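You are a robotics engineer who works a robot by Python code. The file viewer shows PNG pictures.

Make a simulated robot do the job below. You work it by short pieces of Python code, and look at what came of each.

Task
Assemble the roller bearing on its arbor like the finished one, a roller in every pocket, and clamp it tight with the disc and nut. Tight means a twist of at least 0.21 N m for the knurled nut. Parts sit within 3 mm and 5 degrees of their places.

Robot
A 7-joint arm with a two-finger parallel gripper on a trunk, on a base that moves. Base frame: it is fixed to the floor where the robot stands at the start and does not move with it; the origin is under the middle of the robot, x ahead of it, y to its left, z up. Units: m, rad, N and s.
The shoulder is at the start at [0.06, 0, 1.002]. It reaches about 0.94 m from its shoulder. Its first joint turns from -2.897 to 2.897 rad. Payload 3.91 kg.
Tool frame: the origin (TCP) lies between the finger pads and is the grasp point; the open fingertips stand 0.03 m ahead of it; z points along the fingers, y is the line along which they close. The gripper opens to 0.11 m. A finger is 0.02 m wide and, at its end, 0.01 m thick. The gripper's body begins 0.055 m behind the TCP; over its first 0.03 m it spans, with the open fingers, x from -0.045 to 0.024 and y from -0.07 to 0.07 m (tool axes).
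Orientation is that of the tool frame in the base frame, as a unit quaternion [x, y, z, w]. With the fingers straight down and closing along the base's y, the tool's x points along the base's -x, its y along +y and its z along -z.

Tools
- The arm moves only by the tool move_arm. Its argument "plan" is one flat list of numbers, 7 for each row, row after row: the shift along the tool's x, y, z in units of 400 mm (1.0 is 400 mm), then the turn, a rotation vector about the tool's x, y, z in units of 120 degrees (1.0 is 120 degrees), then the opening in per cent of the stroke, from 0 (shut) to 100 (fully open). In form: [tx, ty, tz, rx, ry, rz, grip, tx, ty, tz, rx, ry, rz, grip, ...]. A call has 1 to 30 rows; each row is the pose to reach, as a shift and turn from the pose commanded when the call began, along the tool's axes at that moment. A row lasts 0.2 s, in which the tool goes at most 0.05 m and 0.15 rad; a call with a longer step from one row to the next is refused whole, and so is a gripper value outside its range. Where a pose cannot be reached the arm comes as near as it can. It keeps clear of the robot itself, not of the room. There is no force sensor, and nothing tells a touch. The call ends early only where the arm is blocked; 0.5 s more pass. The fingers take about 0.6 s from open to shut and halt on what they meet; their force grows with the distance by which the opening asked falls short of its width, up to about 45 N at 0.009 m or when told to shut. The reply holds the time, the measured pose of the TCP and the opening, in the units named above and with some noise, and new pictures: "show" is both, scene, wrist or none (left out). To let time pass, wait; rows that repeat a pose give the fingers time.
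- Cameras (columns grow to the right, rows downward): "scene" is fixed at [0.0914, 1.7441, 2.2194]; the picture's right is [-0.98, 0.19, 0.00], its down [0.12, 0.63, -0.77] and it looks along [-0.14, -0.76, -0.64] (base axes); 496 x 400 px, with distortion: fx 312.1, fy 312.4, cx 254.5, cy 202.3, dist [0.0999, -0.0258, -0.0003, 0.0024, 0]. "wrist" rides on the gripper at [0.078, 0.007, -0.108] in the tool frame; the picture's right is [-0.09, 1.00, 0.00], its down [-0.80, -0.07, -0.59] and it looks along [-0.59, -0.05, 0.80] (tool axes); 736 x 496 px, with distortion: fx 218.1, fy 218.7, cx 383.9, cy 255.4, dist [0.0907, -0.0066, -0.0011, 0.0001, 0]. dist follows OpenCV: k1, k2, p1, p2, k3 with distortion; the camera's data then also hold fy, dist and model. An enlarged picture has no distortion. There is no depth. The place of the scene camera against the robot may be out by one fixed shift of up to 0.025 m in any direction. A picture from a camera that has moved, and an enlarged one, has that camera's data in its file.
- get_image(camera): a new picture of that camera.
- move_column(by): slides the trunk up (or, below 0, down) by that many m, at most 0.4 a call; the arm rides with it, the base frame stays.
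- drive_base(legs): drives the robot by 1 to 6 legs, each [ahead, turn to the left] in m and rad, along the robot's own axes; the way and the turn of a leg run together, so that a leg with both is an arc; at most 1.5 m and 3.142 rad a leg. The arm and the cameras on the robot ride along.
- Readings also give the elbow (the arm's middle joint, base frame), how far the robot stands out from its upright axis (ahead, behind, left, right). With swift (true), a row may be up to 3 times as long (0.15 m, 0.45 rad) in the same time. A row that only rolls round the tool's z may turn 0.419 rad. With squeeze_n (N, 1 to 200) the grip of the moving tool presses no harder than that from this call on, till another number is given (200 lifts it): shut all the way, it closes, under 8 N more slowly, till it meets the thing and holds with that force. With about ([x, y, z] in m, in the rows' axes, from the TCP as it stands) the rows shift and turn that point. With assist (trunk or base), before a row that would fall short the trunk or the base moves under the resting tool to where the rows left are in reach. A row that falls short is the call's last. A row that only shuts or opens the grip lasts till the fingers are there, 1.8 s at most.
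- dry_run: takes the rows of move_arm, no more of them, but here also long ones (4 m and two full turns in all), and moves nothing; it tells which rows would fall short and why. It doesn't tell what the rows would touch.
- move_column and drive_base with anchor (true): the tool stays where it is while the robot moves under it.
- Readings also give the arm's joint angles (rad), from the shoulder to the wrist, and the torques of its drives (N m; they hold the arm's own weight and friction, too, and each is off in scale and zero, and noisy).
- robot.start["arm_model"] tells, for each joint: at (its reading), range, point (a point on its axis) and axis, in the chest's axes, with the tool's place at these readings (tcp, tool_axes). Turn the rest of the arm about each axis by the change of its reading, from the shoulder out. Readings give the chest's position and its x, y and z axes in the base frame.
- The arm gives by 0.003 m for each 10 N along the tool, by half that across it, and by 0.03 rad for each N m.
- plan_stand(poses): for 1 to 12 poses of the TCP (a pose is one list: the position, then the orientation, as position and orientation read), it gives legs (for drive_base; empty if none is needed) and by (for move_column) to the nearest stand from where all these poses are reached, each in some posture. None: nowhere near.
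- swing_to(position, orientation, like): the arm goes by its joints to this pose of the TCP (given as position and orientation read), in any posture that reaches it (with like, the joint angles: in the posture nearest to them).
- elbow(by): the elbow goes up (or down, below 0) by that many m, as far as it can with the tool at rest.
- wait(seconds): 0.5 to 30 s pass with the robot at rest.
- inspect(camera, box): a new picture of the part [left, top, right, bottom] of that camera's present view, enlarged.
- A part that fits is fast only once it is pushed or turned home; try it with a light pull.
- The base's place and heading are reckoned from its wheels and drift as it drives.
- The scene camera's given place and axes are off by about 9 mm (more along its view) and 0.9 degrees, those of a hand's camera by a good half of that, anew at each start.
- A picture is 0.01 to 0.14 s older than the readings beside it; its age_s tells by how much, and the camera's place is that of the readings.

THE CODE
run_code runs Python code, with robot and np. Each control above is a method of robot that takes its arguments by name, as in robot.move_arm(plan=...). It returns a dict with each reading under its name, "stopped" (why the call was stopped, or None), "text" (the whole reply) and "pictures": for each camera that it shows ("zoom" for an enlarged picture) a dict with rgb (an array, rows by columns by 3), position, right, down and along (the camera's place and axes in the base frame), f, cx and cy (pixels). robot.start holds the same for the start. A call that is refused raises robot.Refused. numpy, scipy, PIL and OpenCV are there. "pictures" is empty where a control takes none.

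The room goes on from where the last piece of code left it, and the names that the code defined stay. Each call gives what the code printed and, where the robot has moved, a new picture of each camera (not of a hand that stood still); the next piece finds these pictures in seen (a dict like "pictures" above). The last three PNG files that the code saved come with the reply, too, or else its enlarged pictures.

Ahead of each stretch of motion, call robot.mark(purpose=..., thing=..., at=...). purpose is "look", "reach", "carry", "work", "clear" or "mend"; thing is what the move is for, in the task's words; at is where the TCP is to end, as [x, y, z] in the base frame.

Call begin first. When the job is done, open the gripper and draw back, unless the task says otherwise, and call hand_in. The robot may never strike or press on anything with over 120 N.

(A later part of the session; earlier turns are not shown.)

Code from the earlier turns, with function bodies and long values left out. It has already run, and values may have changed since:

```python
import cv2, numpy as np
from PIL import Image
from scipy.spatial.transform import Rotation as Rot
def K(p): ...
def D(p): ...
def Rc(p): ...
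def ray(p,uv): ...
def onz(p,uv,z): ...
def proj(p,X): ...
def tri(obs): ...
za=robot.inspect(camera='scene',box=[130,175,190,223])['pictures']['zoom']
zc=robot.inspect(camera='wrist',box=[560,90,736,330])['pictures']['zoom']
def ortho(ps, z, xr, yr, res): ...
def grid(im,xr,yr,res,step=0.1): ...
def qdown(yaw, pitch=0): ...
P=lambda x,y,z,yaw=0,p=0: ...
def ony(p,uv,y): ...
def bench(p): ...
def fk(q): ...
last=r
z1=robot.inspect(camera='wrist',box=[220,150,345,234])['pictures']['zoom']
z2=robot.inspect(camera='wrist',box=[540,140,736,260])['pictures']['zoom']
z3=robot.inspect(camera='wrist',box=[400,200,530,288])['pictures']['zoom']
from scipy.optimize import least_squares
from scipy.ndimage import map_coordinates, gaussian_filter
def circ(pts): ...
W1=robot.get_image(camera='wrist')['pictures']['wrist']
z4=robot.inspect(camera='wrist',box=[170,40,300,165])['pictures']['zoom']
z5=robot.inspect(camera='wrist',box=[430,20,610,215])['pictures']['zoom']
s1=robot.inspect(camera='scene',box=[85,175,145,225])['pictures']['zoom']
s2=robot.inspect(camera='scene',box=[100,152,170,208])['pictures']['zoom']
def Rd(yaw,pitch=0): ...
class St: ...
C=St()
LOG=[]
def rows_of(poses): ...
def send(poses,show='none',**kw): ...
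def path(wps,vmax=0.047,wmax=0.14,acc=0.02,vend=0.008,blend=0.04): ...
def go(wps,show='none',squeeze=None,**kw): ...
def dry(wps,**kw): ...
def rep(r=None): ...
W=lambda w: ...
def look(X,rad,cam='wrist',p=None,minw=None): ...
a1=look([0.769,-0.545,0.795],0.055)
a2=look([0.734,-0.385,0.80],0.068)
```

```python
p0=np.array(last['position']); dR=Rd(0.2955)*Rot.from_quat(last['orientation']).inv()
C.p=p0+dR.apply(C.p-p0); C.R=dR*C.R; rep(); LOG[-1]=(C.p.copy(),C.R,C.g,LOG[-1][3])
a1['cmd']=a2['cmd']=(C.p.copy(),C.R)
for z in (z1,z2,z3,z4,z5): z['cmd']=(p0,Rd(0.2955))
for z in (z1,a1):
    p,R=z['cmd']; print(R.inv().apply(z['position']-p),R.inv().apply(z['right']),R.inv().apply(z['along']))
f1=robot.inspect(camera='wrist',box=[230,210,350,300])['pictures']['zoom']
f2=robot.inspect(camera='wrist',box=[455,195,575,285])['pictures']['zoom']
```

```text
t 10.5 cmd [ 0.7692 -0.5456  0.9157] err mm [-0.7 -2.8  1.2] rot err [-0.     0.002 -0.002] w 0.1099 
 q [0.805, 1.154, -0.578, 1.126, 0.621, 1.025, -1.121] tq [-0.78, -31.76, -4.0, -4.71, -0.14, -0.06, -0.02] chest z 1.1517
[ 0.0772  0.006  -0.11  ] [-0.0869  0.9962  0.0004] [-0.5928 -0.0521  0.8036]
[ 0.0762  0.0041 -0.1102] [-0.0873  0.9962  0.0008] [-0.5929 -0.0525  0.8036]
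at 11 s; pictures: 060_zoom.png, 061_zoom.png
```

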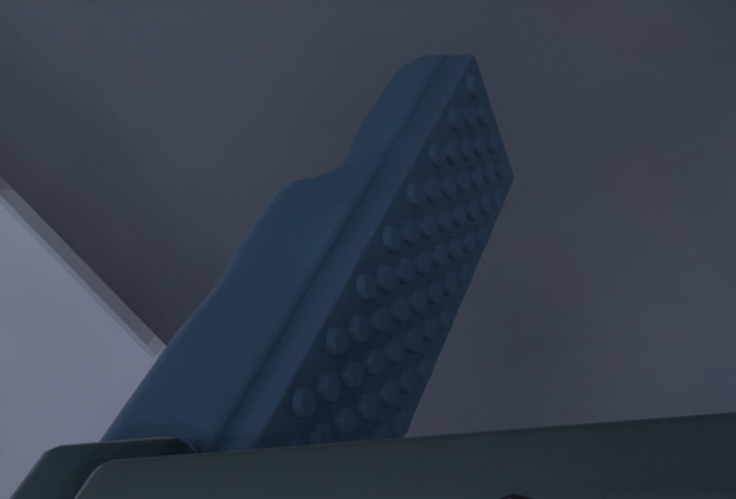

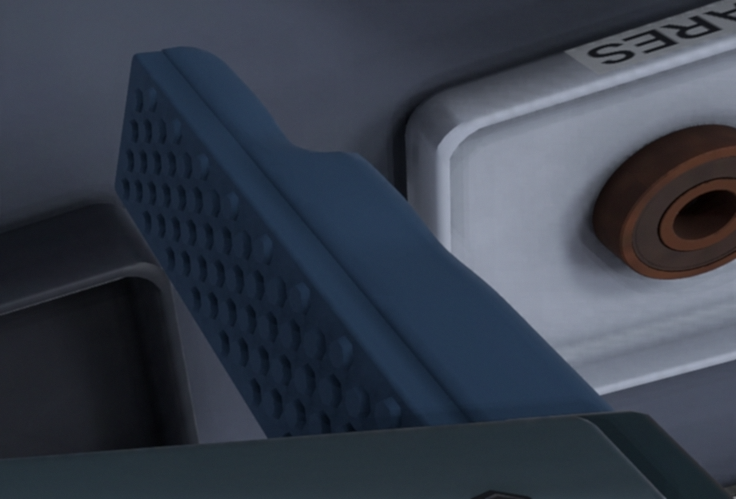

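```python
r_=np.array([-0.0875,0.9962,0.0004]);a_=np.array([-0.5922,-0.0523,0.8041]);r_/=np.linalg.norm(r_);a_-=r_*(a_@r_);a_/=np.linalg.norm(a_)
HN_R=np.array([r_,np.cross(a_,r_),a_]).T; HN_t=np.array([0.078,0.007,-0.108])
def toolcam(z,HR=None,Ht=None):
    HR=HN_R if HR is None else HR; Ht=HN_t if Ht is None else Ht
    q=dict(z); q['position']=Ht;q['right'],q['down'],q['along']=HR.T; return q
FING=[(f1,(473,55),(0.01,-0.055,0.03)),(f1,(513,178),(-0.01,-0.055,0.03)),(f2,(135,54),(0.01,0.055,0.03)),(f2,(115,190),(-0.01,0.055,0.03))]
for z,uv,X in FING: print(uv,proj(toolcam(z),X),onz(toolcam(z),uv,0.03))
def res(x): return np.concatenate([proj(toolcam(z,None,x[:3]),X)-uv for z,uv,X in FING])
s=least_squares(res,HN_t);print(s.x,s.fun)

def gray(z,sig=0.8):
    k='_g%.1f'%sig
    if k not in z: z[k]=np.stack([gaussian_filter(z['rgb'][...,i].astype(float),sig) for i in range(3)],-1)
    return z[k]
def cpts(c,r,z,a): return np.c_[c[0]+r*np.cos(a),c[1]+r*np.sin(a),np.full(len(a),z)]
def edges(p,c,r,z,win=6,pol=0,arc=(0,360),n=120,thr=1.0,ch=None):
    """edge points near the projected circle; pol +1: brighter outward"""
    a=np.radians(np.linspace(arc[0],arc[1],n,endpoint=False))
    uv=proj(p,cpts(c,r,z,a)); t=proj(p,cpts(c,r,z,a+1e-3))-uv; nn=np.c_[t[:,1],-t[:,0]];nn/=np.linalg.norm(nn,axis=1)[:,None]
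    o=proj(p,cpts(c,r*1.01,z,a))-uv; nn*=np.sign((nn*o).sum(1))[:,None]
    s=np.arange(-win,win+.01,0.25); g=gray(p); g=g.mean(2) if ch is None else g@np.array(ch,float)
    pts=uv[:,None,:]+s[None,:,None]*nn[:,None,:]
    v=map_coordinates(g,[pts[...,1],pts[...,0]],order=3,mode='nearest',prefilter=True)
    d=np.gradient(v,0.25,axis=1); d=np.abs(d) if pol==0 else d*pol
    k=d.argmax(1); m=d[np.arange(n),k]; h,w=g.shape
    ok=(m>thr)&(k>0)&(k<len(s)-1)&(uv[:,0]>win)&(uv[:,0]<w-win)&(uv[:,1]>win)&(uv[:,1]<h-win)
    return (uv+s[k][:,None]*nn)[ok]
def fitc(p,c,r,z,wins=(10,5,3),fixr=False,**kw):
    c=np.array(c[:2],float)
    for win in wins:
        e=edges(p,c,r,z,win=win,**kw); X=onz(p,e,z)[:,:2]
        if fixr: s=least_squares(lambda x:(np.linalg.norm(X-x,axis=1)-r)*1e3,c,loss='cauchy',f_scale=0.15); c=s.x
        else: s=least_squares(lambda x:(np.linalg.norm(X-x[:2],axis=1)-x[2])*1e3,np.r_[c,r],loss='cauchy',f_scale=0.15); c,r=s.x[:2],s.x[2]
    return dict(c=c,r=r,z=z,e=e[np.abs(s.fun)<0.4],mad=np.median(np.abs(s.fun)),n=int((np.abs(s.fun)<0.4).sum()))
def pf(n,f): print(n,'c',np.round(f['c'],5),'r %.5f z %.4f mad %.3f n %d'%(f['r'],f['z'],f['mad'],f['n']))
def draw(p,circs,name,pts=(),scale=1,gamma=1.0):
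    im=(255*(p['rgb']/255.)**gamma).astype(np.uint8)
    im=cv2.resize(im,None,fx=scale,fy=scale,interpolation=cv2.INTER_CUBIC); im=np.ascontiguousarray(im)
    cols=[(255,0,0),(0,255,0),(255,255,0),(0,255,255),(255,0,255),(255,128,0)]
    for i,(c,r,z) in enumerate(circs):
        for u in proj(p,cpts(c,r,z,np.linspace(0,2*np.pi,72,endpoint=False))):
            u=(u+0.5)*scale-0.5
            if np.all(np.abs(u)<1e4): cv2.circle(im,(int(round(u[0])),int(round(u[1]))),1 if scale>1 else 0,cols[i%6],-1)
    for X in pts:
        u=(proj(p,X)+0.5)*scale-0.5; cv2.drawMarker(im,(int(round(u[0])),int(round(u[1]))),(255,0,255),cv2.MARKER_CROSS,9,1)
    Image.fromarray(im).save(name)
for zz in (0.80,0.807,0.814):
    c,r=circ(onz(a1,[(263,265),(415,101),(564,245),(408,406)],zz)); fa=fitc(a1,c,r,zz,pol=1); pf('a1 bore',fa)
    c,r=circ(onz(a1,[(235,265),(415,67),(593,245),(408,429)],zz)); pf('a1 out',fitc(a1,c,r,zz,wins=(5,3),pol=-1))
    c,r=circ(onz(z1,[(80,215),(125,173),(232,268),(188,313)],zz)); fb=fitc(z1,c,r,zz,pol=1); pf('z1 bore',fb)
```

```text
(473, 55) [435.5764  68.1163] [ 0.0114 -0.0498  0.03  ]
(513, 178) [479.7874 198.7437] [-0.0071 -0.0496  0.03  ]
(135, 54) [107.1133  78.1728] [0.0129 0.0579 0.03  ]
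(115, 190) [ 87.6721 219.8627] [-0.0058  0.058   0.03  ]
[ 0.0769  0.0028 -0.1113] [-0.3655 -8.8038  0.7688 -1.0073  0.4508  2.0572 -0.8459  7.8157]
a1 bore c [ 0.7647 -0.5348] r 0.03260 z 0.8000 mad 0.030 n 120
a1 out c [ 0.7646 -0.5348] r 0.03888 z 0.8000 mad 0.071 n 120
z1 bore c [ 0.7728 -0.5492] r 0.03125 z 0.8000 mad 0.052 n 119
a1 bore c [ 0.7625 -0.535 ] r 0.03159 z 0.8070 mad 0.030 n 120
a1 out c [ 0.7624 -0.535 ] r 0.03768 z 0.8070 mad 0.068 n 120
z1 bore c [ 0.7693 -0.5454] r 0.03086 z 0.8070 mad 0.051 n 120
a1 bore c [ 0.7603 -0.5352] r 0.03058 z 0.8140 mad 0.029 n 120
a1 out c [ 0.7601 -0.5352] r 0.03647 z 0.8140 mad 0.065 n 120
z1 bore c [ 0.7658 -0.5417] r 0.03046 z 0.8140 mad 0.050 n 120
at 11 s; pictures: none, as the robot has not moved
```

```python
HE=np.zeros(6)   # rotvec (tool axes), shift
def HRt(h=None):
    h=HE if h is None else h
    return Rot.from_rotvec(h[:3]).as_matrix()@HN_R, HN_t+h[3:]
def toolpose_from_pic(z):
    U,_,Vt=np.linalg.svd(Rc(z)); R=(U@Vt)@HN_R.T
    return np.array(z['position'])-R@HN_t, Rot.from_matrix(R)
def cam(z,pose,h=None):
    HR,Ht=HRt(h); q=dict(z); R=pose[1].as_matrix()
    q['position']=pose[0]+R@Ht; q['right'],q['down'],q['along']=(R@HR).T; return q
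def vpose(z,r):
    p,R=toolpose_from_pic(z)
    return (p+np.array(r['position']))/2,R
V={'0':vpose(z1,last),'1':vpose(a1,C.last)}
print(toolpose_from_pic(z1)[0],last['position'],toolpose_from_pic(a1)[0],C.last['position'])
zz=0.815
OBS=[]
def addc(v,z,name,pts,zz,**kw):
    q=cam(z,V[v]); c,r=circ(onz(q,pts,zz)); f=fitc(q,c,r,zz,**kw); pf(v+' '+str(name),f); OBS.append((v,z,name,f['e'])); return f
addc('1',a1,('inner','r_bore','z_in'),[(263,265),(415,101),(564,245),(408,406)],zz,pol=1)
addc('0',z1,('inner','r_bore','z_in'),[(80,215),(125,173),(232,268),(188,313)],zz,pol=1)
addc('1',a2,('fin','r_cov','z_cov'),[(245,340),(530,34),(626,135),(355,427),(400,88)],zz,pol=-1,ch=(1,0,-1),wins=(8,4))
addc('0',z1,('fin','r_cov','z_cov'),[(420,212),(525,126),(657,255),(560,355)],zz,pol=-1,ch=(1,0,-1),wins=(6,4))
addc('1',a2,('fin2','r_rib','z_rib'),[(280,325),(520,83),(585,155),(365,399)],zz,pol=-1,ch=(0,0,1),wins=(6,3))
addc('0',z1,('fin2','r_rib','z_rib'),[(443,220),(525,151),(635,255),(555,333)],zz,pol=-1,ch=(0,0,1),wins=(6,3))
g1=np.clip((f1['rgb'].astype(float)-25)*3.2,0,255).astype(np.uint8);g2=np.clip((f2['rgb'].astype(float)-25)*3.2,0,255).astype(np.uint8)
Image.fromarray(np.hstack([cv2.resize(g1[20:260,380:560],None,fx=3,fy=3,interpolation=cv2.INTER_CUBIC),cv2.resize(g2[20:260,80:260],None,fx=3,fy=3,interpolation=cv2.INTER_CUBIC)])).save('f.png')
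```

```text
[ 0.5742 -0.2382  1.2454] [0.5731, -0.2376, 1.2433] [ 0.7711 -0.5485  0.9179] [0.7685, -0.5484, 0.9169]
1 ('inner', 'r_bore', 'z_in') c [ 0.7585 -0.5352] r 0.03036 z 0.8150 mad 0.043 n 120
0 ('inner', 'r_bore', 'z_in') c [ 0.7642 -0.5403] r 0.03036 z 0.8150 mad 0.006 n 119
1 ('fin', 'r_cov', 'z_cov') c [ 0.7242 -0.3753] r 0.04858 z 0.8150 mad 0.123 n 117
0 ('fin', 'r_cov', 'z_cov') c [ 0.7311 -0.3837] r 0.04839 z 0.8150 mad 0.119 n 100
1 ('fin2', 'r_rib', 'z_rib') c [ 0.7242 -0.375 ] r 0.03947 z 0.8150 mad 0.068 n 114
0 ('fin2', 'r_rib', 'z_rib') c [ 0.731  -0.3838] r 0.03949 z 0.8150 mad 0.117 n 111
at 11 s; pictures: f.png
```

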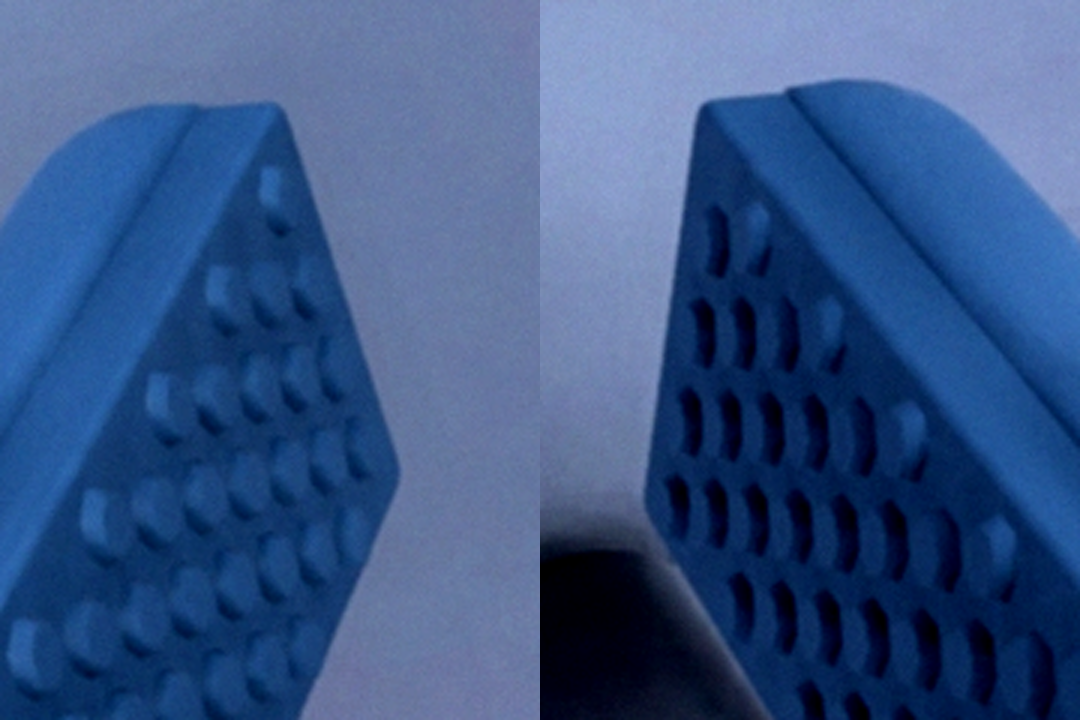

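```python
FING=[(f1,(473.5,54),(1,-1),0.11),(f1,(513.3,179.3),(-1,-1),0.11),(f2,(133.5,54),(1,1),0.11),(f2,(115,190),(-1,1),0.11)]
PAR=dict(r_bore=0.0304,z_in=0.815,r_cov=0.0485,z_cov=0.815,r_rib=0.0395,z_rib=0.815)
CEN=dict(inner=np.array([0.7585,-0.5352]),fin=np.array([0.7242,-0.3753]),fin2=np.array([0.7242,-0.3753]))
VD={}
def BA(views=None,sp=0.0007,sr=0.0012,verbose=True,sub=3,prior={}):
    global HE
    obs=[o for o in OBS if views is None or o[0] in views]
    vs=sorted({o[0] for o in obs}); cs=sorted({o[2][0] for o in obs}); ks=sorted({k for o in obs for k in o[2][1:]})
    x0=np.r_[HE,[0.0095,0.0005],np.concatenate([CEN[c] for c in cs]),[PAR[k] for k in ks],np.concatenate([VD.get(v,np.zeros(6)) for v in vs])]
    N=[]
    for v,z,name,e in obs:
        n=cv2.undistortPoints(np.array(e[::sub],float).reshape(-1,1,2),K(z),D(z)).reshape(-1,2); N.append(np.c_[n,np.ones(len(n))])
    def un(x):
        i=8; cc={c:x[i+2*j:i+2*j+2] for j,c in enumerate(cs)}; i+=2*len(cs); kk=dict(zip(ks,x[i:i+len(ks)])); i+=len(ks)
        return cc,kk,{v:x[i+6*j:i+6*j+6] for j,v in enumerate(vs)}
    def f(x):
        cc,kk,vd=un(x); HR,Ht=HRt(x[:6]); out=[x[:3]/0.01,x[3:6]/0.004,[(x[6]-0.0098)/0.0005,(x[7]-0.0004)/0.0004]]
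        for z,uv,sg,w in FING: out.append((proj(toolcam(z,HR,Ht),(sg[0]*x[6],sg[1]*(w/2+x[7]),0.03))-uv)/1.5)
        P={}
        for v in vs:
            R=(Rot.from_rotvec(vd[v][:3])*V[v][1]).as_matrix(); P[v]=(V[v][0]+vd[v][3:]+R@Ht,R@HR); out+= [vd[v][:3]/sr,vd[v][3:]/sp]
        for (v,z,name,e),n in zip(obs,N):
            o,R=P[v]; d=n@R.T; t=(kk[name[2]]-o[2])/d[:,2]; X=o[:2]+d[:,:2]*t[:,None]
            rr=(np.linalg.norm(X-cc[name[0]],axis=1)-kk[name[1]])/(0.00015+t/z['f']*0.5)
            out.append(np.sign(rr)*np.sqrt(2*(np.sqrt(1+rr**2)-1))*0.7)
        for k,(m,s_) in prior.items():
            if k in kk: out.append([(kk[k]-m)/s_])
        return np.concatenate(out)
    s=least_squares(f,x0,x_scale=1e-3); cc,kk,vd=un(s.x); HE=s.x[:6].copy(); CEN.update(cc);PAR.update(kk);VD.update(vd)
    cov=np.linalg.pinv(s.jac.T@s.jac); sd=np.sqrt(np.diag(cov))
    if verbose:
        print('cost %.1f n %d'%(2*s.cost,len(s.fun)),'HE mrad/mm',np.round(HE*1e3,1),'+-',np.round(sd[:6]*1e3,1),'fing',s.x[6:8],np.round(s.fun[8:8+2*len(FING)],1))
        c2,k2,_=un(sd); print({k:(round(float(v)*1e3,2),round(float(k2[k])*1e3,2)) for k,v in kk.items()}); print({k:np.round(v*1e3,1).tolist() for k,v in cc.items()})
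        print({k:np.round(v*1e3,1).tolist() for k,v in vd.items()})
def vp(v):
    d=VD.get(v,np.zeros(6)); return V[v][0]+d[3:],Rot.from_rotvec(d[:3])*V[v][1]
BA()
q=cam(a1,vp('1')); zi=PAR['z_in']; ci=CEN['inner']
pf('outer of top',fitc(q,ci,0.0362,zi,wins=(5,3),pol=-1))
for r0 in (0.030,0.0302):
    def g(z): return np.linalg.norm(onz(q,(408,370),z[0])[:2]-ci)-r0
    zb=least_squares(g,[0.79]).x[0]; print('bore bottom z',zb)
print('flange r',[ (z,np.linalg.norm(onz(q,(415,31),z)[:2]-ci),np.linalg.norm(onz(q,(227,235),z)[:2]-ci)) for z in (0.79,0.793,0.796)])
```

```text
cost 16.3 n 256 HE mrad/mm [-9.6  5.   7.4 -1.4 -5.  -4.4] +- [1.7 2.4 1.8 0.6 0.4 1. ] fing [0.0096 0.0003] [-0.2 -0.2  0.1 -0.2  0.2  0.2 -0.1  0.2]
{'r_bore': (29.93, 0.11), 'r_cov': (47.39, 0.13), 'r_rib': (38.56, 0.11), 'z_cov': (826.73, 1.47), 'z_in': (821.92, 1.57), 'z_rib': (826.88, 1.47)}
{'fin': [724.7, -383.2], 'fin2': [724.6, -383.1], 'inner': [757.8, -538.8]}
{'0': [-0.1, -0.1, 0.2, 0.1, 0.1, -0.0], '1': [0.2, 0.2, -0.0, -0.1, -0.1, 0.0]}
outer of top c [ 0.7577 -0.5389] r 0.03571 z 0.8219 mad 0.050 n 120
bore bottom z 0.802226879787586
bore bottom z 0.8017443470790425
flange r [(0.79, np.float64(0.037719163948241964), np.float64(0.04045667134894456)), (0.793, np.float64(0.03804256534945925), np.float64(0.04007643102902413)), (0.796, np.float64(0.03836689940667572), np.float64(0.03971281917302394))]
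at 11 s; pictures: none, as the robot has not moved
```

```python
print(C.last['text'])
off=C.p-vp('1')[0]; print(off)
tgt=np.r_[CEN['inner'],0.838]
robot.mark(purpose='reach',thing='inner ring',at=list(tgt))
r=go([(tgt+off+[0,0,0.03],Rd(0),W(0.094)),(tgt+off,Rd(0),W(0.092))],blend=0.02); rep()
b1=look(np.r_[CEN['inner'],0.815],0.06); V['2']=vpose(b1,C.last)
q=cam(b1,V['2']); f=fitc(q,CEN['inner'],0.03,0.822,pol=1); pf('bore',f); print(V['2'][0])
draw(q,[(f['c'],0.03,0.822),(f['c'],0.036,0.822),(f['c'],0.03,0.80),(f['c'],0.039,0.80)],'d.png',gamma=0.6)
```

```text
time_s: 10.5
position: [0.7685, -0.5484, 0.9169]
orientation: [0.001, 1.0, -0.001, -0.001]
width: 0.1099
joint angles: [0.805, 1.154, -0.578, 1.126, 0.621, 1.025, -1.121]
joint torques: [-0.78, -31.76, -4.0, -4.71, -0.14, -0.06, -0.02]
elbow: [0.6146, -0.2737, 1.276]
joints allow a turn about the tool's z of: [4.363, -2.618]
trunk travel left (down, up): [-0.596, 0.014]
robot x, y, heading: [0.2478, -0.0981, 0.298]
stands out: [0.413, 0.255, 0.258, 0.653]
chest position: [0.2509, -0.0983, 1.1517]
chest axes: [[0.9567, 0.2912, 0.0], [-0.2912, 0.9567, 0.0001], [0.0, -0.0001, 1.0]]
[-0.0005  0.003  -0.0018]
t 12.2 cmd [ 0.7574 -0.5358  0.8362] err mm [-1.8 -3.2  0.6] rot err [0.    0.002 0.002] w 0.092 
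 q [0.812, 1.253, -0.539, 1.173, 0.677, 0.89, -1.171] tq [-0.8, -31.71, -4.02, -4.2, -0.2, -0.01, 0.03] chest z 1.1514
bore c [ 0.7575 -0.5392] r 0.02966 z 0.8220 mad 0.049 n 114
[ 0.7563 -0.5385  0.8371]
at 12 s; pictures: scene, wrist, d.png
```

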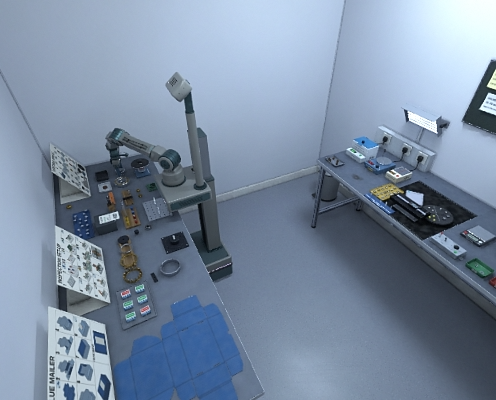

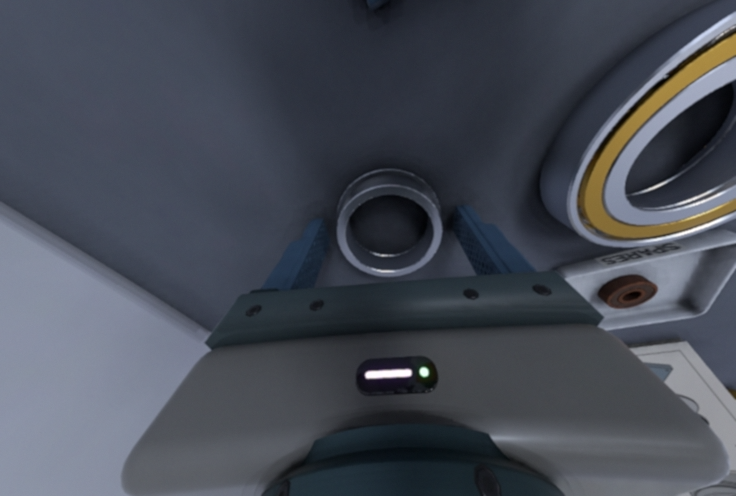

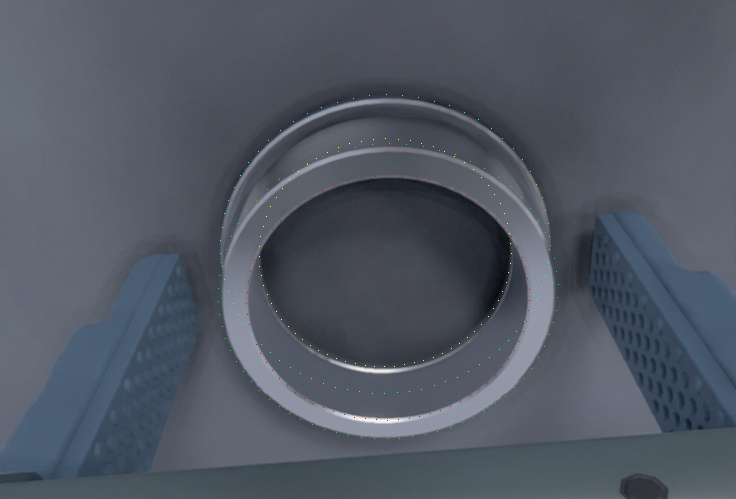

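```python
OBS.append(('2',b1,('inner','r_bore','z_in'),f['e'])); BA()
V['s']=vpose(zc,robot.start); q=cam(zc,V['s'])
A_,B_=onz(q,(633,67),0.81),onz(q,(579,215),0.81); d=B_-A_; L=np.linalg.norm(d); ctr=(A_+B_)/2+np.array([-d[1],d[0],0])/2; print(A_,B_,L,ctr)
zq=robot.start['pictures']['wrist']; print('W1 screw',onz(cam(W1,vp('0')),(683,84),0.81))
robot.mark(purpose='reach',thing='inner ring',at=list(C.p))
r=send([(C.p,C.R,0)],squeeze_n=30); print(r['width'])
b2=look(np.r_[CEN['inner'],0.815],0.06)
print(dry([(C.p+[0,0,0.15],Rd(0),0),([0.76,-0.12,0.99],Rd(0.4),0),([0.6,0.22,0.99],Rd(0.9),0),([ctr[0],ctr[1],0.97],Rd(1.3),0),([ctr[0],ctr[1],0.93],Rd(1.3),0)],blend=0.1))
```

```text
cost 18.0 n 300 HE mrad/mm [-9.6  4.4  7.6 -1.3 -5.  -4.4] +- [1.5 2.2 1.8 0.6 0.3 1. ] fing [0.0096 0.0003] [-0.2 -0.1  0.1 -0.2  0.2  0.1 -0.1  0.2]
{'r_bore': (29.98, 0.1), 'r_cov': (47.46, 0.11), 'r_rib': (38.61, 0.09), 'z_cov': (826.01, 1.29), 'z_in': (821.09, 1.33), 'z_rib': (826.16, 1.29)}
{'fin': [725.0, -383.2], 'fin2': [725.0, -383.1], 'inner': [758.2, -539.1]}
{'0': [0.1, 0.0, 0.2, 0.0, 0.2, -0.1], '1': [0.1, 0.2, -0.1, 0.1, -0.4, -0.3], '2': [-0.0, -0.1, 0.0, -0.1, 0.2, 0.4]}
[0.2874 0.2529 0.81  ] [0.4025 0.2859 0.81  ] 0.11974534316430628 [0.3284 0.3269 0.81  ]
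W1 screw [0.4089 0.2836 0.81  ]
0.0708
29 rows
every row is in reach
at 13 s; pictures: scene, wrist, 068_zoom.png
```

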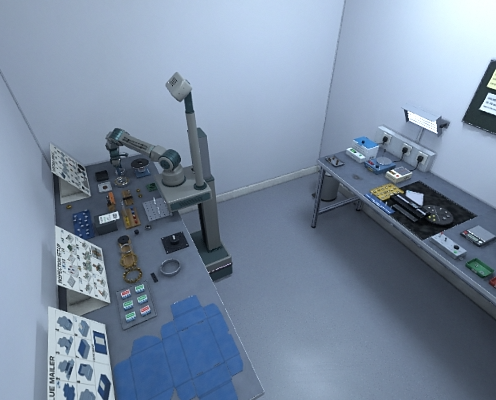

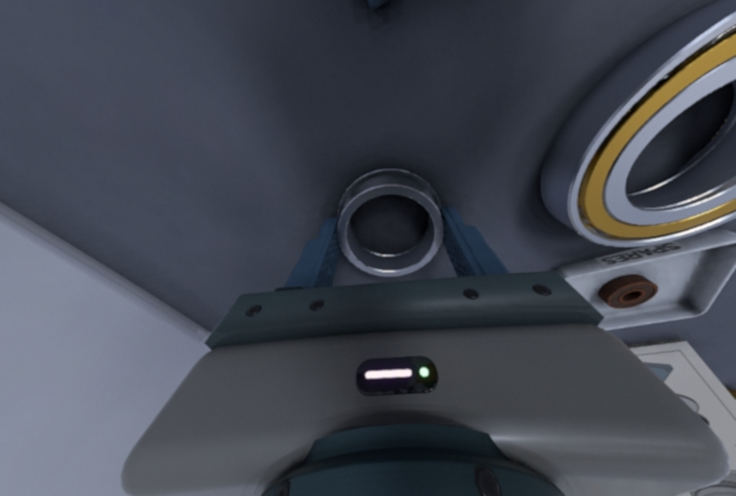

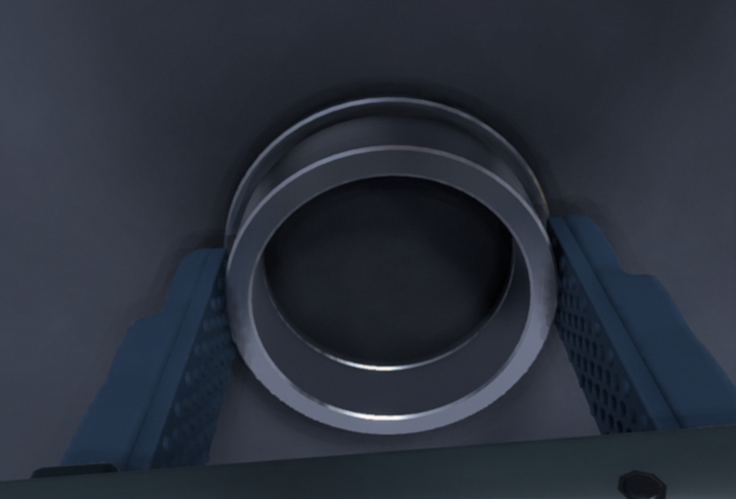

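```python
robot.mark(purpose='carry',thing='inner ring',at=[0.333,0.325,0.85])
r=go([(C.p+[0,0,0.15],Rd(0),0),([0.76,-0.12,0.99],Rd(0.4),0),([0.62,0.22,0.99],Rd(0.9),0),([0.42,0.335,0.96],Rd(1.25),0)],blend=0.1); rep()
c1=look([0.333,0.325,0.82],0.09); V['3']=vpose(c1,C.last)
c2=look([0.333,0.325,0.835],0.05)
c3=look([0.35,0.52,0.81],0.07)
```

```text
t 19.3 cmd [0.42  0.335 0.96 ] err mm [-1.   1.4 -0.5] rot err [-0.001  0.002  0.001] w 0.0708 
 q [-1.265, 0.574, -0.304, 2.096, 0.339, 0.517, -0.241] tq [-0.74, -21.93, -0.09, -3.92, -0.03, 0.02, -0.02] chest z 1.1515
at 19 s; pictures: scene, wrist, 073_zoom.png, 075_zoom.png, 077_zoom.png
```

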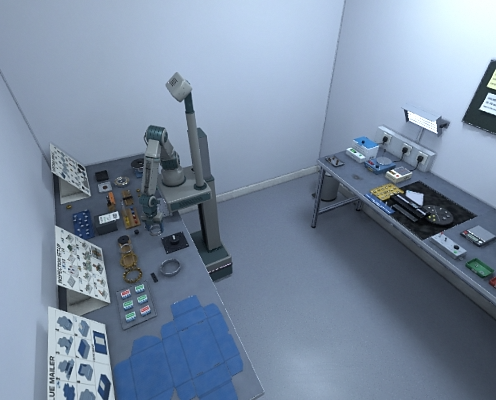

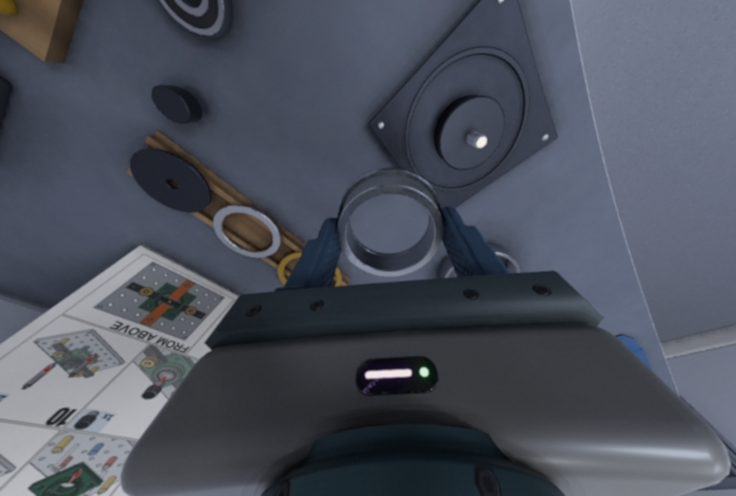

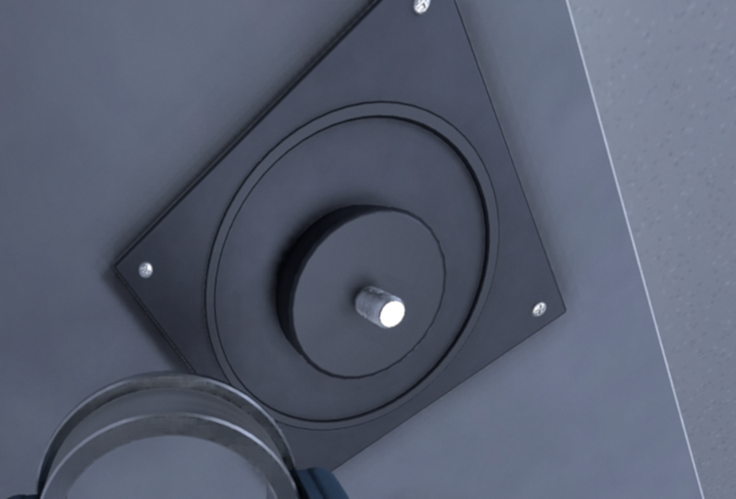

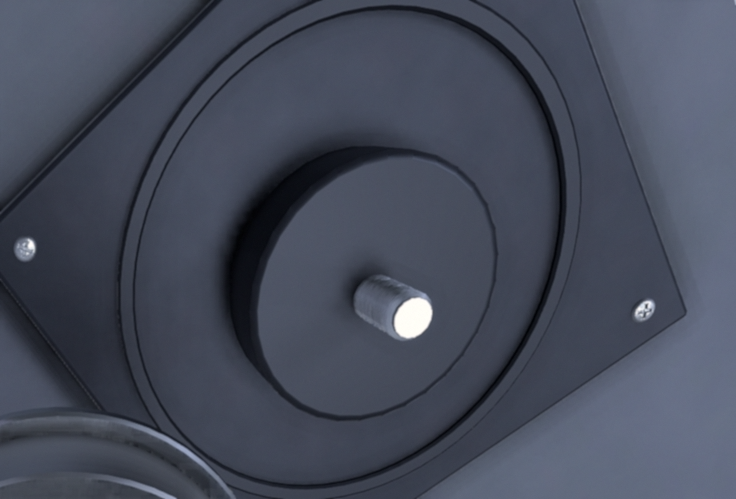

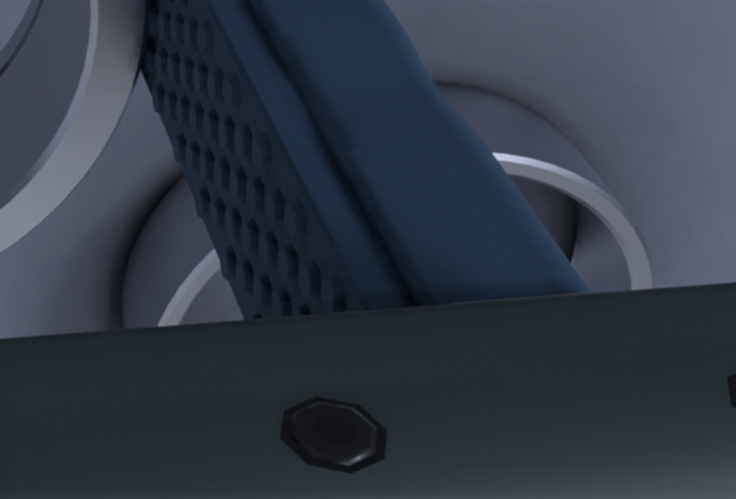

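```python
q1=cam(c1,V['3']); q2=cam(c2,V['3'])
for z in (0.808,0.81,0.812):
    P=onz(q1,[(146,269),(539,309),(421,5)],z); print(z,np.linalg.norm(P[0]-P[1]),np.linalg.norm(P[0]-P[2]),np.linalg.norm(P[1]-P[2]),(P[0]+P[1])/2)
for z in (0.83,0.835,0.84):
    c,r=circ(onz(q2,[(259,315),(410,155),(494,250),(350,415)],z)); fb=fitc(q2,c,r,z,pol=-1,wins=(5,3)); pf('boss',fb)
for z in (0.81,0.813):
    c,r=circ(onz(q1,[(215,300),(380,116),(489,230),(330,422)],z)); fr=fitc(q1,c,r,z,pol=1,wins=(4,3),arc=(-60,280)); pf('rim in',fr)
for z in (0.85,0.86,0.87):
    c,r=circ(onz(q2,[(394,320),(415,298),(431,315),(410,338)],z)); fs=fitc(q2,c,r,z,pol=-1,wins=(4,3),n=40); pf('stud',fs)
c4=robot.inspect(camera='wrist',box=[325,160,455,285])['pictures']['zoom']
def hand(z):
    """camera in a frame fixed to the hand: TCP at origin, yaw 0, z up"""
    return cam(z,(np.zeros(3),Rd(0)))
for zz in (-0.015,-0.017):
    pf('held bore',fitc(hand(c4),(0.001,0),0.03,zz,pol=0,wins=(8,4))); pf('at grasp',fitc(hand(b2),(0.001,0),0.03,zz,pol=1,wins=(8,4)))
Image.fromarray(np.clip(c2['rgb'].astype(float)*2.0,0,255).astype(np.uint8)).resize((1472,998),Image.BICUBIC).save('d.png')
Image.fromarray(c4['rgb']).save('e.png')
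```

```text
0.808 0.170424419495517 0.11994391475575199 0.12007122386581166 [0.3312 0.3305 0.808 ]
0.81 0.16913258282778498 0.11903472611006684 0.11916107020245481 [0.3317 0.33   0.81  ]
0.812 0.1678407461600529 0.11812553746438163 0.11825091653909792 [0.3321 0.3295 0.812 ]
boss c [0.33   0.3318] r 0.02869 z 0.8300 mad 0.070 n 120
boss c [0.3313 0.3304] r 0.02809 z 0.8350 mad 0.069 n 120
boss c [0.3326 0.329 ] r 0.02750 z 0.8400 mad 0.070 n 120
rim in c [0.3315 0.3304] r 0.05626 z 0.8100 mad 0.064 n 116
rim in c [0.3323 0.3296] r 0.05562 z 0.8130 mad 0.063 n 116
stud c [0.3278 0.3344] r 0.00426 z 0.8500 mad 0.004 n 40
stud c [0.3308 0.3312] r 0.00407 z 0.8600 mad 0.004 n 40
stud c [0.3338 0.3281] r 0.00388 z 0.8700 mad 0.003 n 40
held bore c [ 0.0011 -0.0001] r 0.02977 z -0.0150 mad 0.022 n 86
at grasp c [ 0.0011 -0.0001] r 0.02971 z -0.0150 mad 0.002 n 108
held bore c [ 0.0023 -0.0001] r 0.03024 z -0.0170 mad 0.022 n 87
at grasp c [ 0.0024 -0.0001] r 0.03018 z -0.0170 mad 0.005 n 108
at 19 s; pictures: d.png, e.png
```

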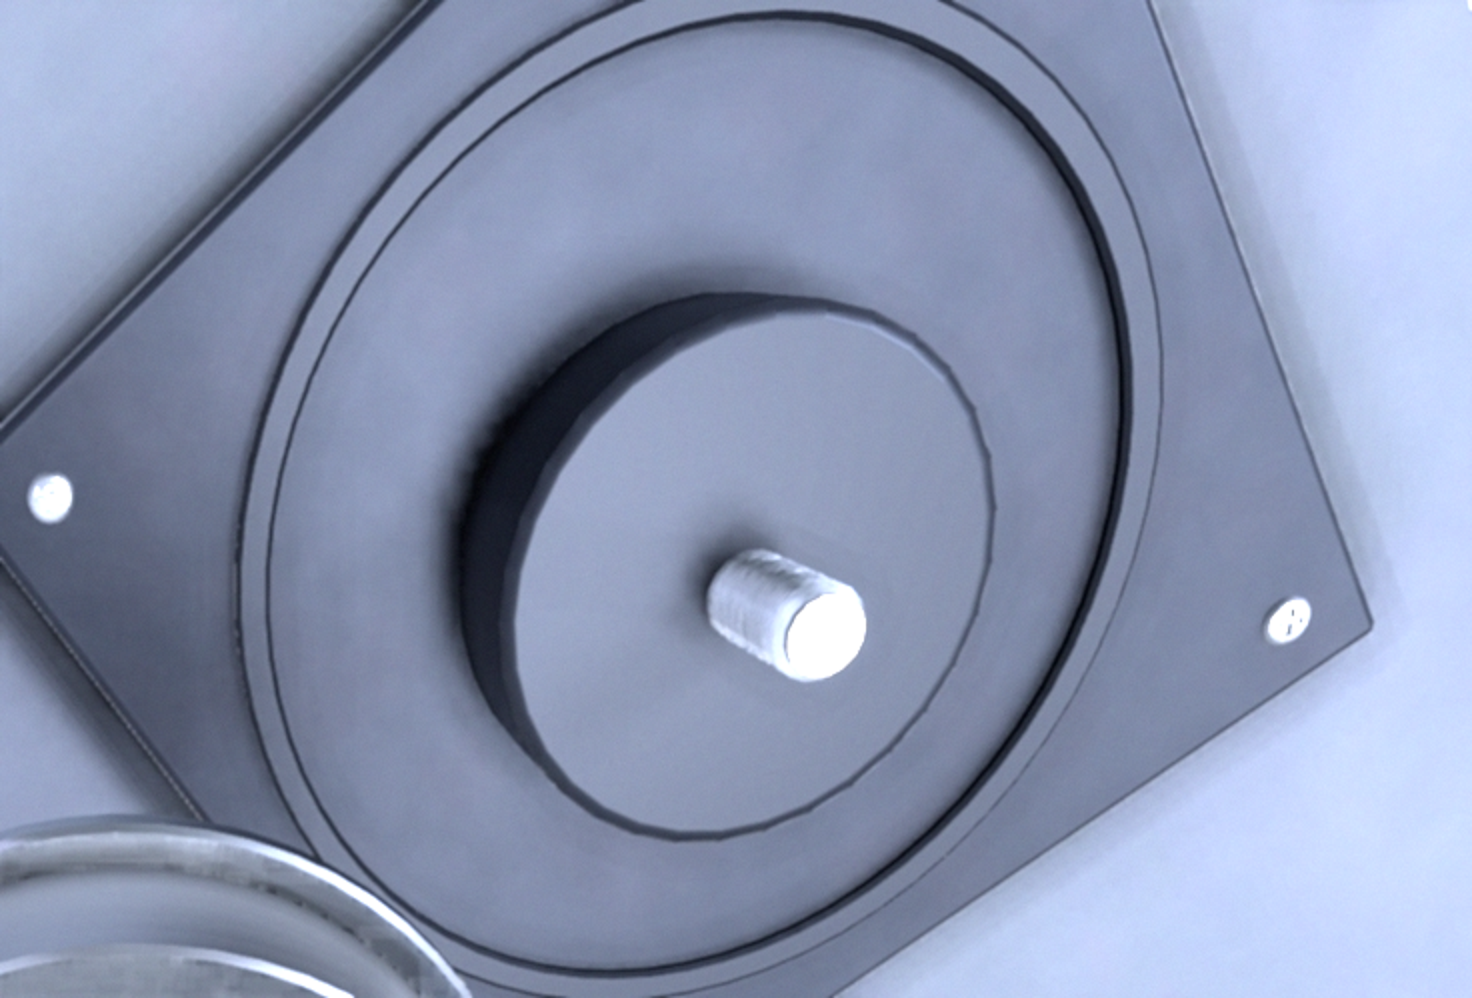

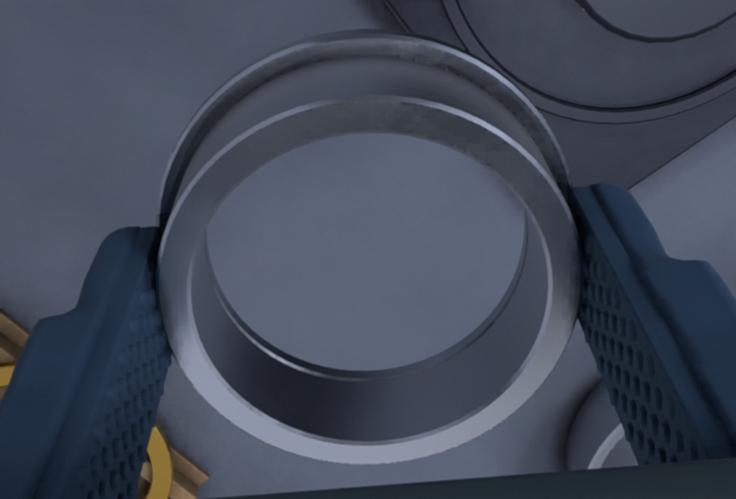

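```python
CEN['arb']=np.array([0.3312,0.3305]); PAR.update(r_boss=0.0282,z_boss=0.834,r_stud=0.004,z_stud=0.861,r_rim=0.0563,z_rim=0.8105)
OBS+= [('3',c2,('arb','r_boss','z_boss'),fb['e']),('3',c2,('arb','r_stud','z_stud'),fs['e'])]
def rz(yaw,v): return Rot.from_euler('z',yaw).apply(np.r_[v[:2],0.])
off=C.p-V['3'][0]; print(off)
tgt=np.r_[CEN['arb'],0.879]-rz(1.25,(0.0017,-0.0001))
r=go([(tgt+off+[0,0,0.055],Rd(1.25),0),(tgt+off,Rd(1.25),0)],blend=0.03); rep()
d1=look(np.r_[CEN['arb'],0.825],0.085); V['4']=vpose(d1,C.last); print(V['4'][0]-tgt)
d2=look(np.r_[CEN['arb'],0.845],0.045)
q=cam(d1,V['4']); ca=CEN['arb']
draw(q,[(ca,0.0282,0.834),(ca,0.0563,0.8105),(ca,0.004,0.861),(ca,0.0296,0.808)],'d.png',gamma=0.6,scale=2)
```

```text
[-0.0001 -0.0008  0.0006]
t 21.0 cmd [0.3305 0.3281 0.8796] err mm [ 2.3  0.5 -0.8] rot err [0.002 0.001 0.001] w 0.0708 
 q [-1.377, 0.735, -0.188, 2.152, 0.457, 0.291, -0.157] tq [-0.41, -23.3, -0.17, -2.67, -0.13, 0.04, 0.0] chest z 1.1518
[ 0.0022 -0.0005  0.0004]
at 21 s; pictures: scene, wrist, d.png
```

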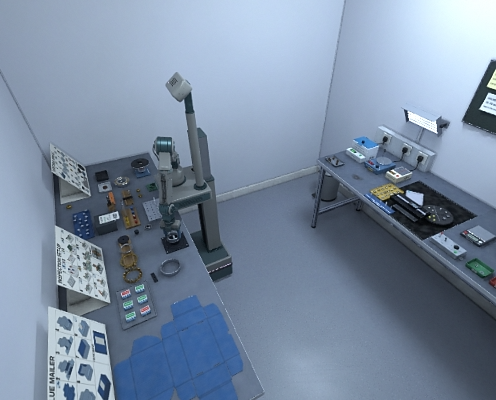

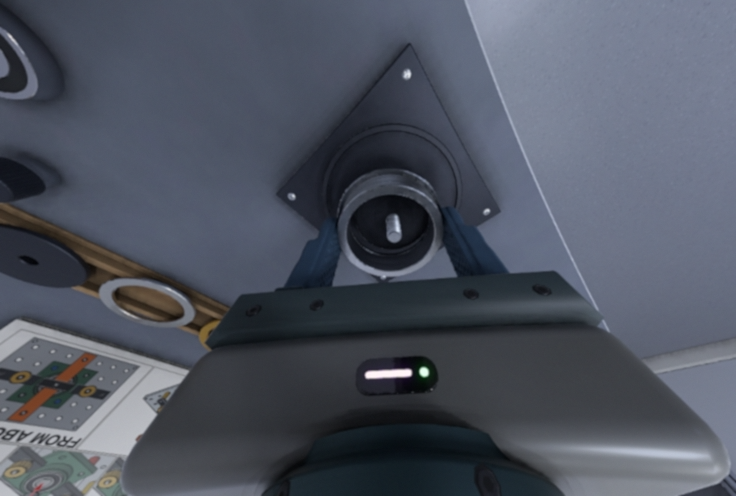

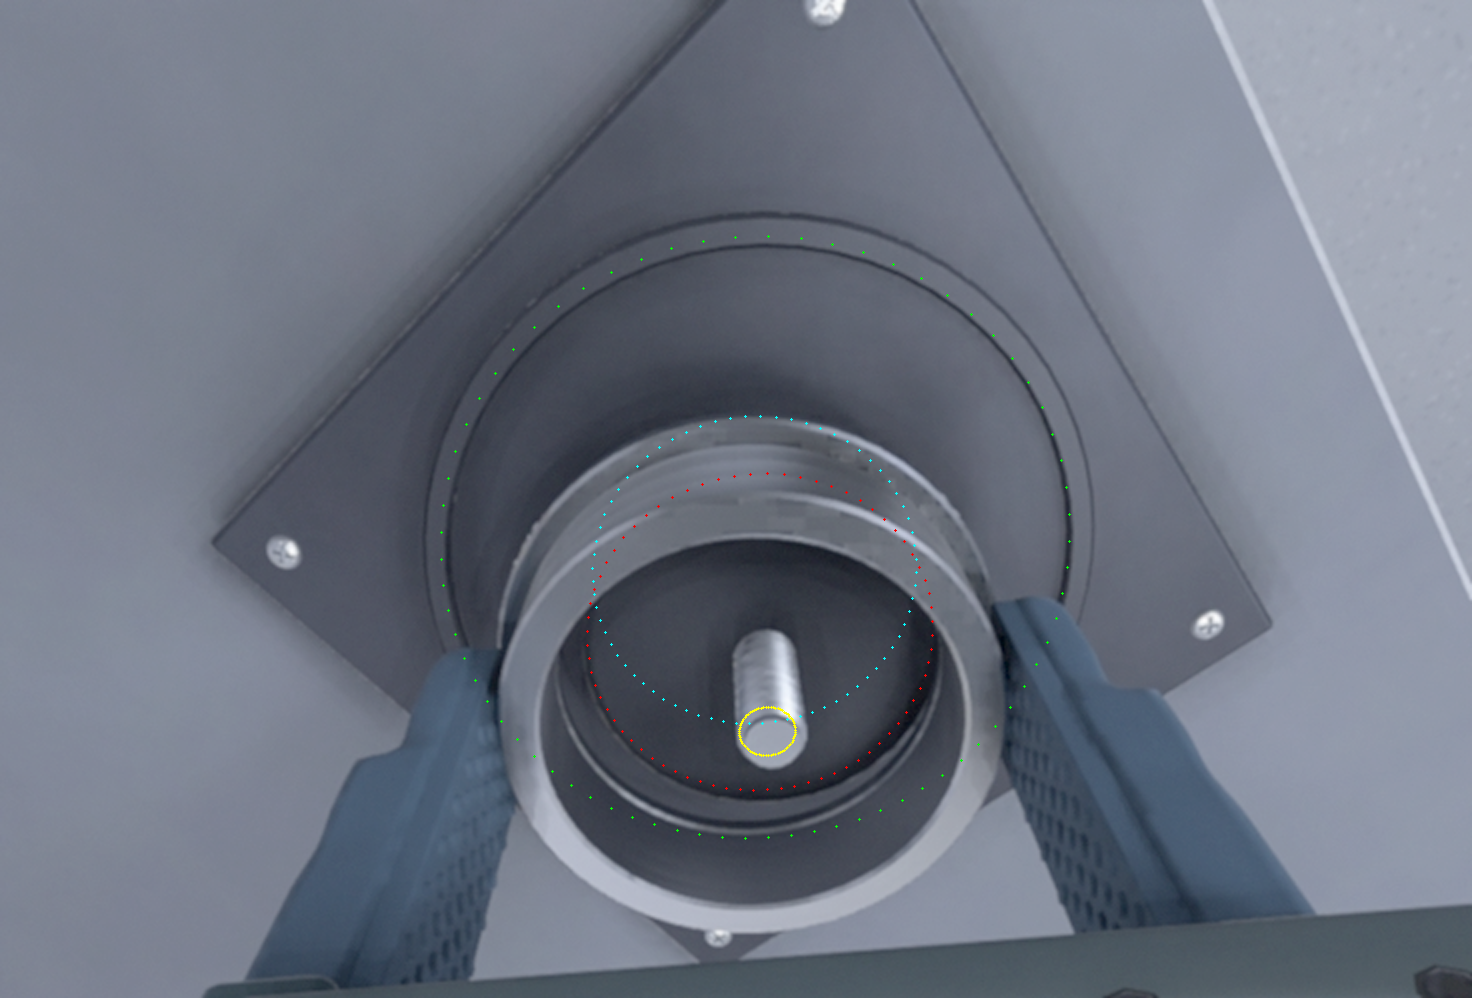

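```python
def blob(z,uv,rad):
    g=gray(z).mean(2); yy,xx=np.mgrid[:g.shape[0],:g.shape[1]]
    for it in range(3):
        d=np.hypot(xx-uv[0],yy-uv[1]); bg=np.median(g[(d>rad*1.5)&(d<rad*1.9)]); fg=np.percentile(g[d<rad*1.4],85)
        m=((g>bg+0.35*(fg-bg))&(d<rad*1.7)).astype(np.uint8)
        n,lab,st,ce=cv2.connectedComponentsWithStats(m); k=1+np.argmax(st[1:,4])
        hull=cv2.convexHull(np.argwhere(lab==k)[:,::-1].astype(np.int32)); M=cv2.moments(hull); uv=np.array([M['m10'],M['m01']])/M['m00']
    return uv
SCR={'s0':onz(q1,(146,269),0.808)[:2],'s1':onz(q1,(539,309),0.808)[:2],'s2':onz(q1,(421,5),0.808)[:2]}; SCR['s3']=SCR['s0']+SCR['s1']-SCR['s2']
CEN.update(SCR); PAR.update(r_scr=0.0028,z_scr=0.808)
def screws(v,names=('s0','s1','s2','s3'),add=True,pics=None):
    out=[]; full=robot.get_image(camera='wrist')['pictures']['wrist'] if pics is None else None
    for n in names:
        X=np.r_[CEN[n],PAR['z_scr']]
        if pics is None:
            uv=proj(cam(full,vp(v)),X); 
            if not(8<uv[0]<728 and 8<uv[1]<488): continue
            x0=int(np.clip(uv[0]-60,0,616));y0=int(np.clip(uv[1]-40,0,416))
            z=robot.inspect(camera='wrist',box=[x0,y0,x0+120,y0+80])['pictures']['zoom']
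        else: z=pics
        q=cam(z,vp(v)); uv=proj(q,X); rad=np.linalg.norm(proj(q,X+[0.0028,0,0])-uv)
        try:
            u2=blob(z,uv,rad); f=fitc(q,onz(q,u2,PAR['z_scr'])[:2],PAR['r_scr'],PAR['z_scr'],pol=-1,wins=(4,3),n=24,thr=2)
        except Exception as e: print(n,'fail',e); continue
        print(n,'d mm',np.round((f['c']-CEN[n])*1e3,2),'r %.2f mad %.3f n %d'%(f['r']*1e3,f['mad'],f['n']))
        if f['n']>=18 and abs(f['r']-PAR['r_scr'])<0.0005:
            out.append((v,z,(n,'r_scr','z_scr'),np.repeat(f['e'],2,0)))
    if add: OBS.extend(out)
    return out
screws('3',('s0','s1'),pics=c1)
d3=look(np.r_[CEN['arb'],0.845],0.045); print(d3['position'],d2['position'],d1['position'],d3['age_s'],d1['age_s'])
V['4']=vpose(d3,C.last)
screws('4')
q=cam(d3,vp('4')); 
f=fitc(q,CEN['arb']+[0,0.001],0.004,0.861,pol=0,wins=(5,3),n=40,arc=(180,330)); pf('stud',f)
Image.fromarray(np.clip(255*(d3['rgb']/255.)**0.6,0,255).astype(np.uint8)).resize((1472,998),Image.BICUBIC).save('d.png')
```

```text
s0 d mm [0.4 0.1] r 2.67 mad 0.077 n 22
s1 d mm [-0.05  0.02] r 2.58 mad 0.047 n 24
[0.3015 0.2564 0.988 ] [0.3015 0.2564 0.988 ] [0.3015 0.2564 0.988 ] 0.1 0.1
s0 d mm [0.42 1.58] r 2.71 mad 0.037 n 24
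s1 d mm [-0.72  1.93] r 2.54 mad 0.077 n 24
s2 d mm [-0.67  0.49] r 2.52 mad 0.029 n 23
s3 d mm [-2.48 -1.55] r 4.31 mad 0.119 n 8
stud c [0.3308 0.3317] r 0.00382 z 0.8610 mad 0.037 n 36
at 21 s; pictures: d.png
```

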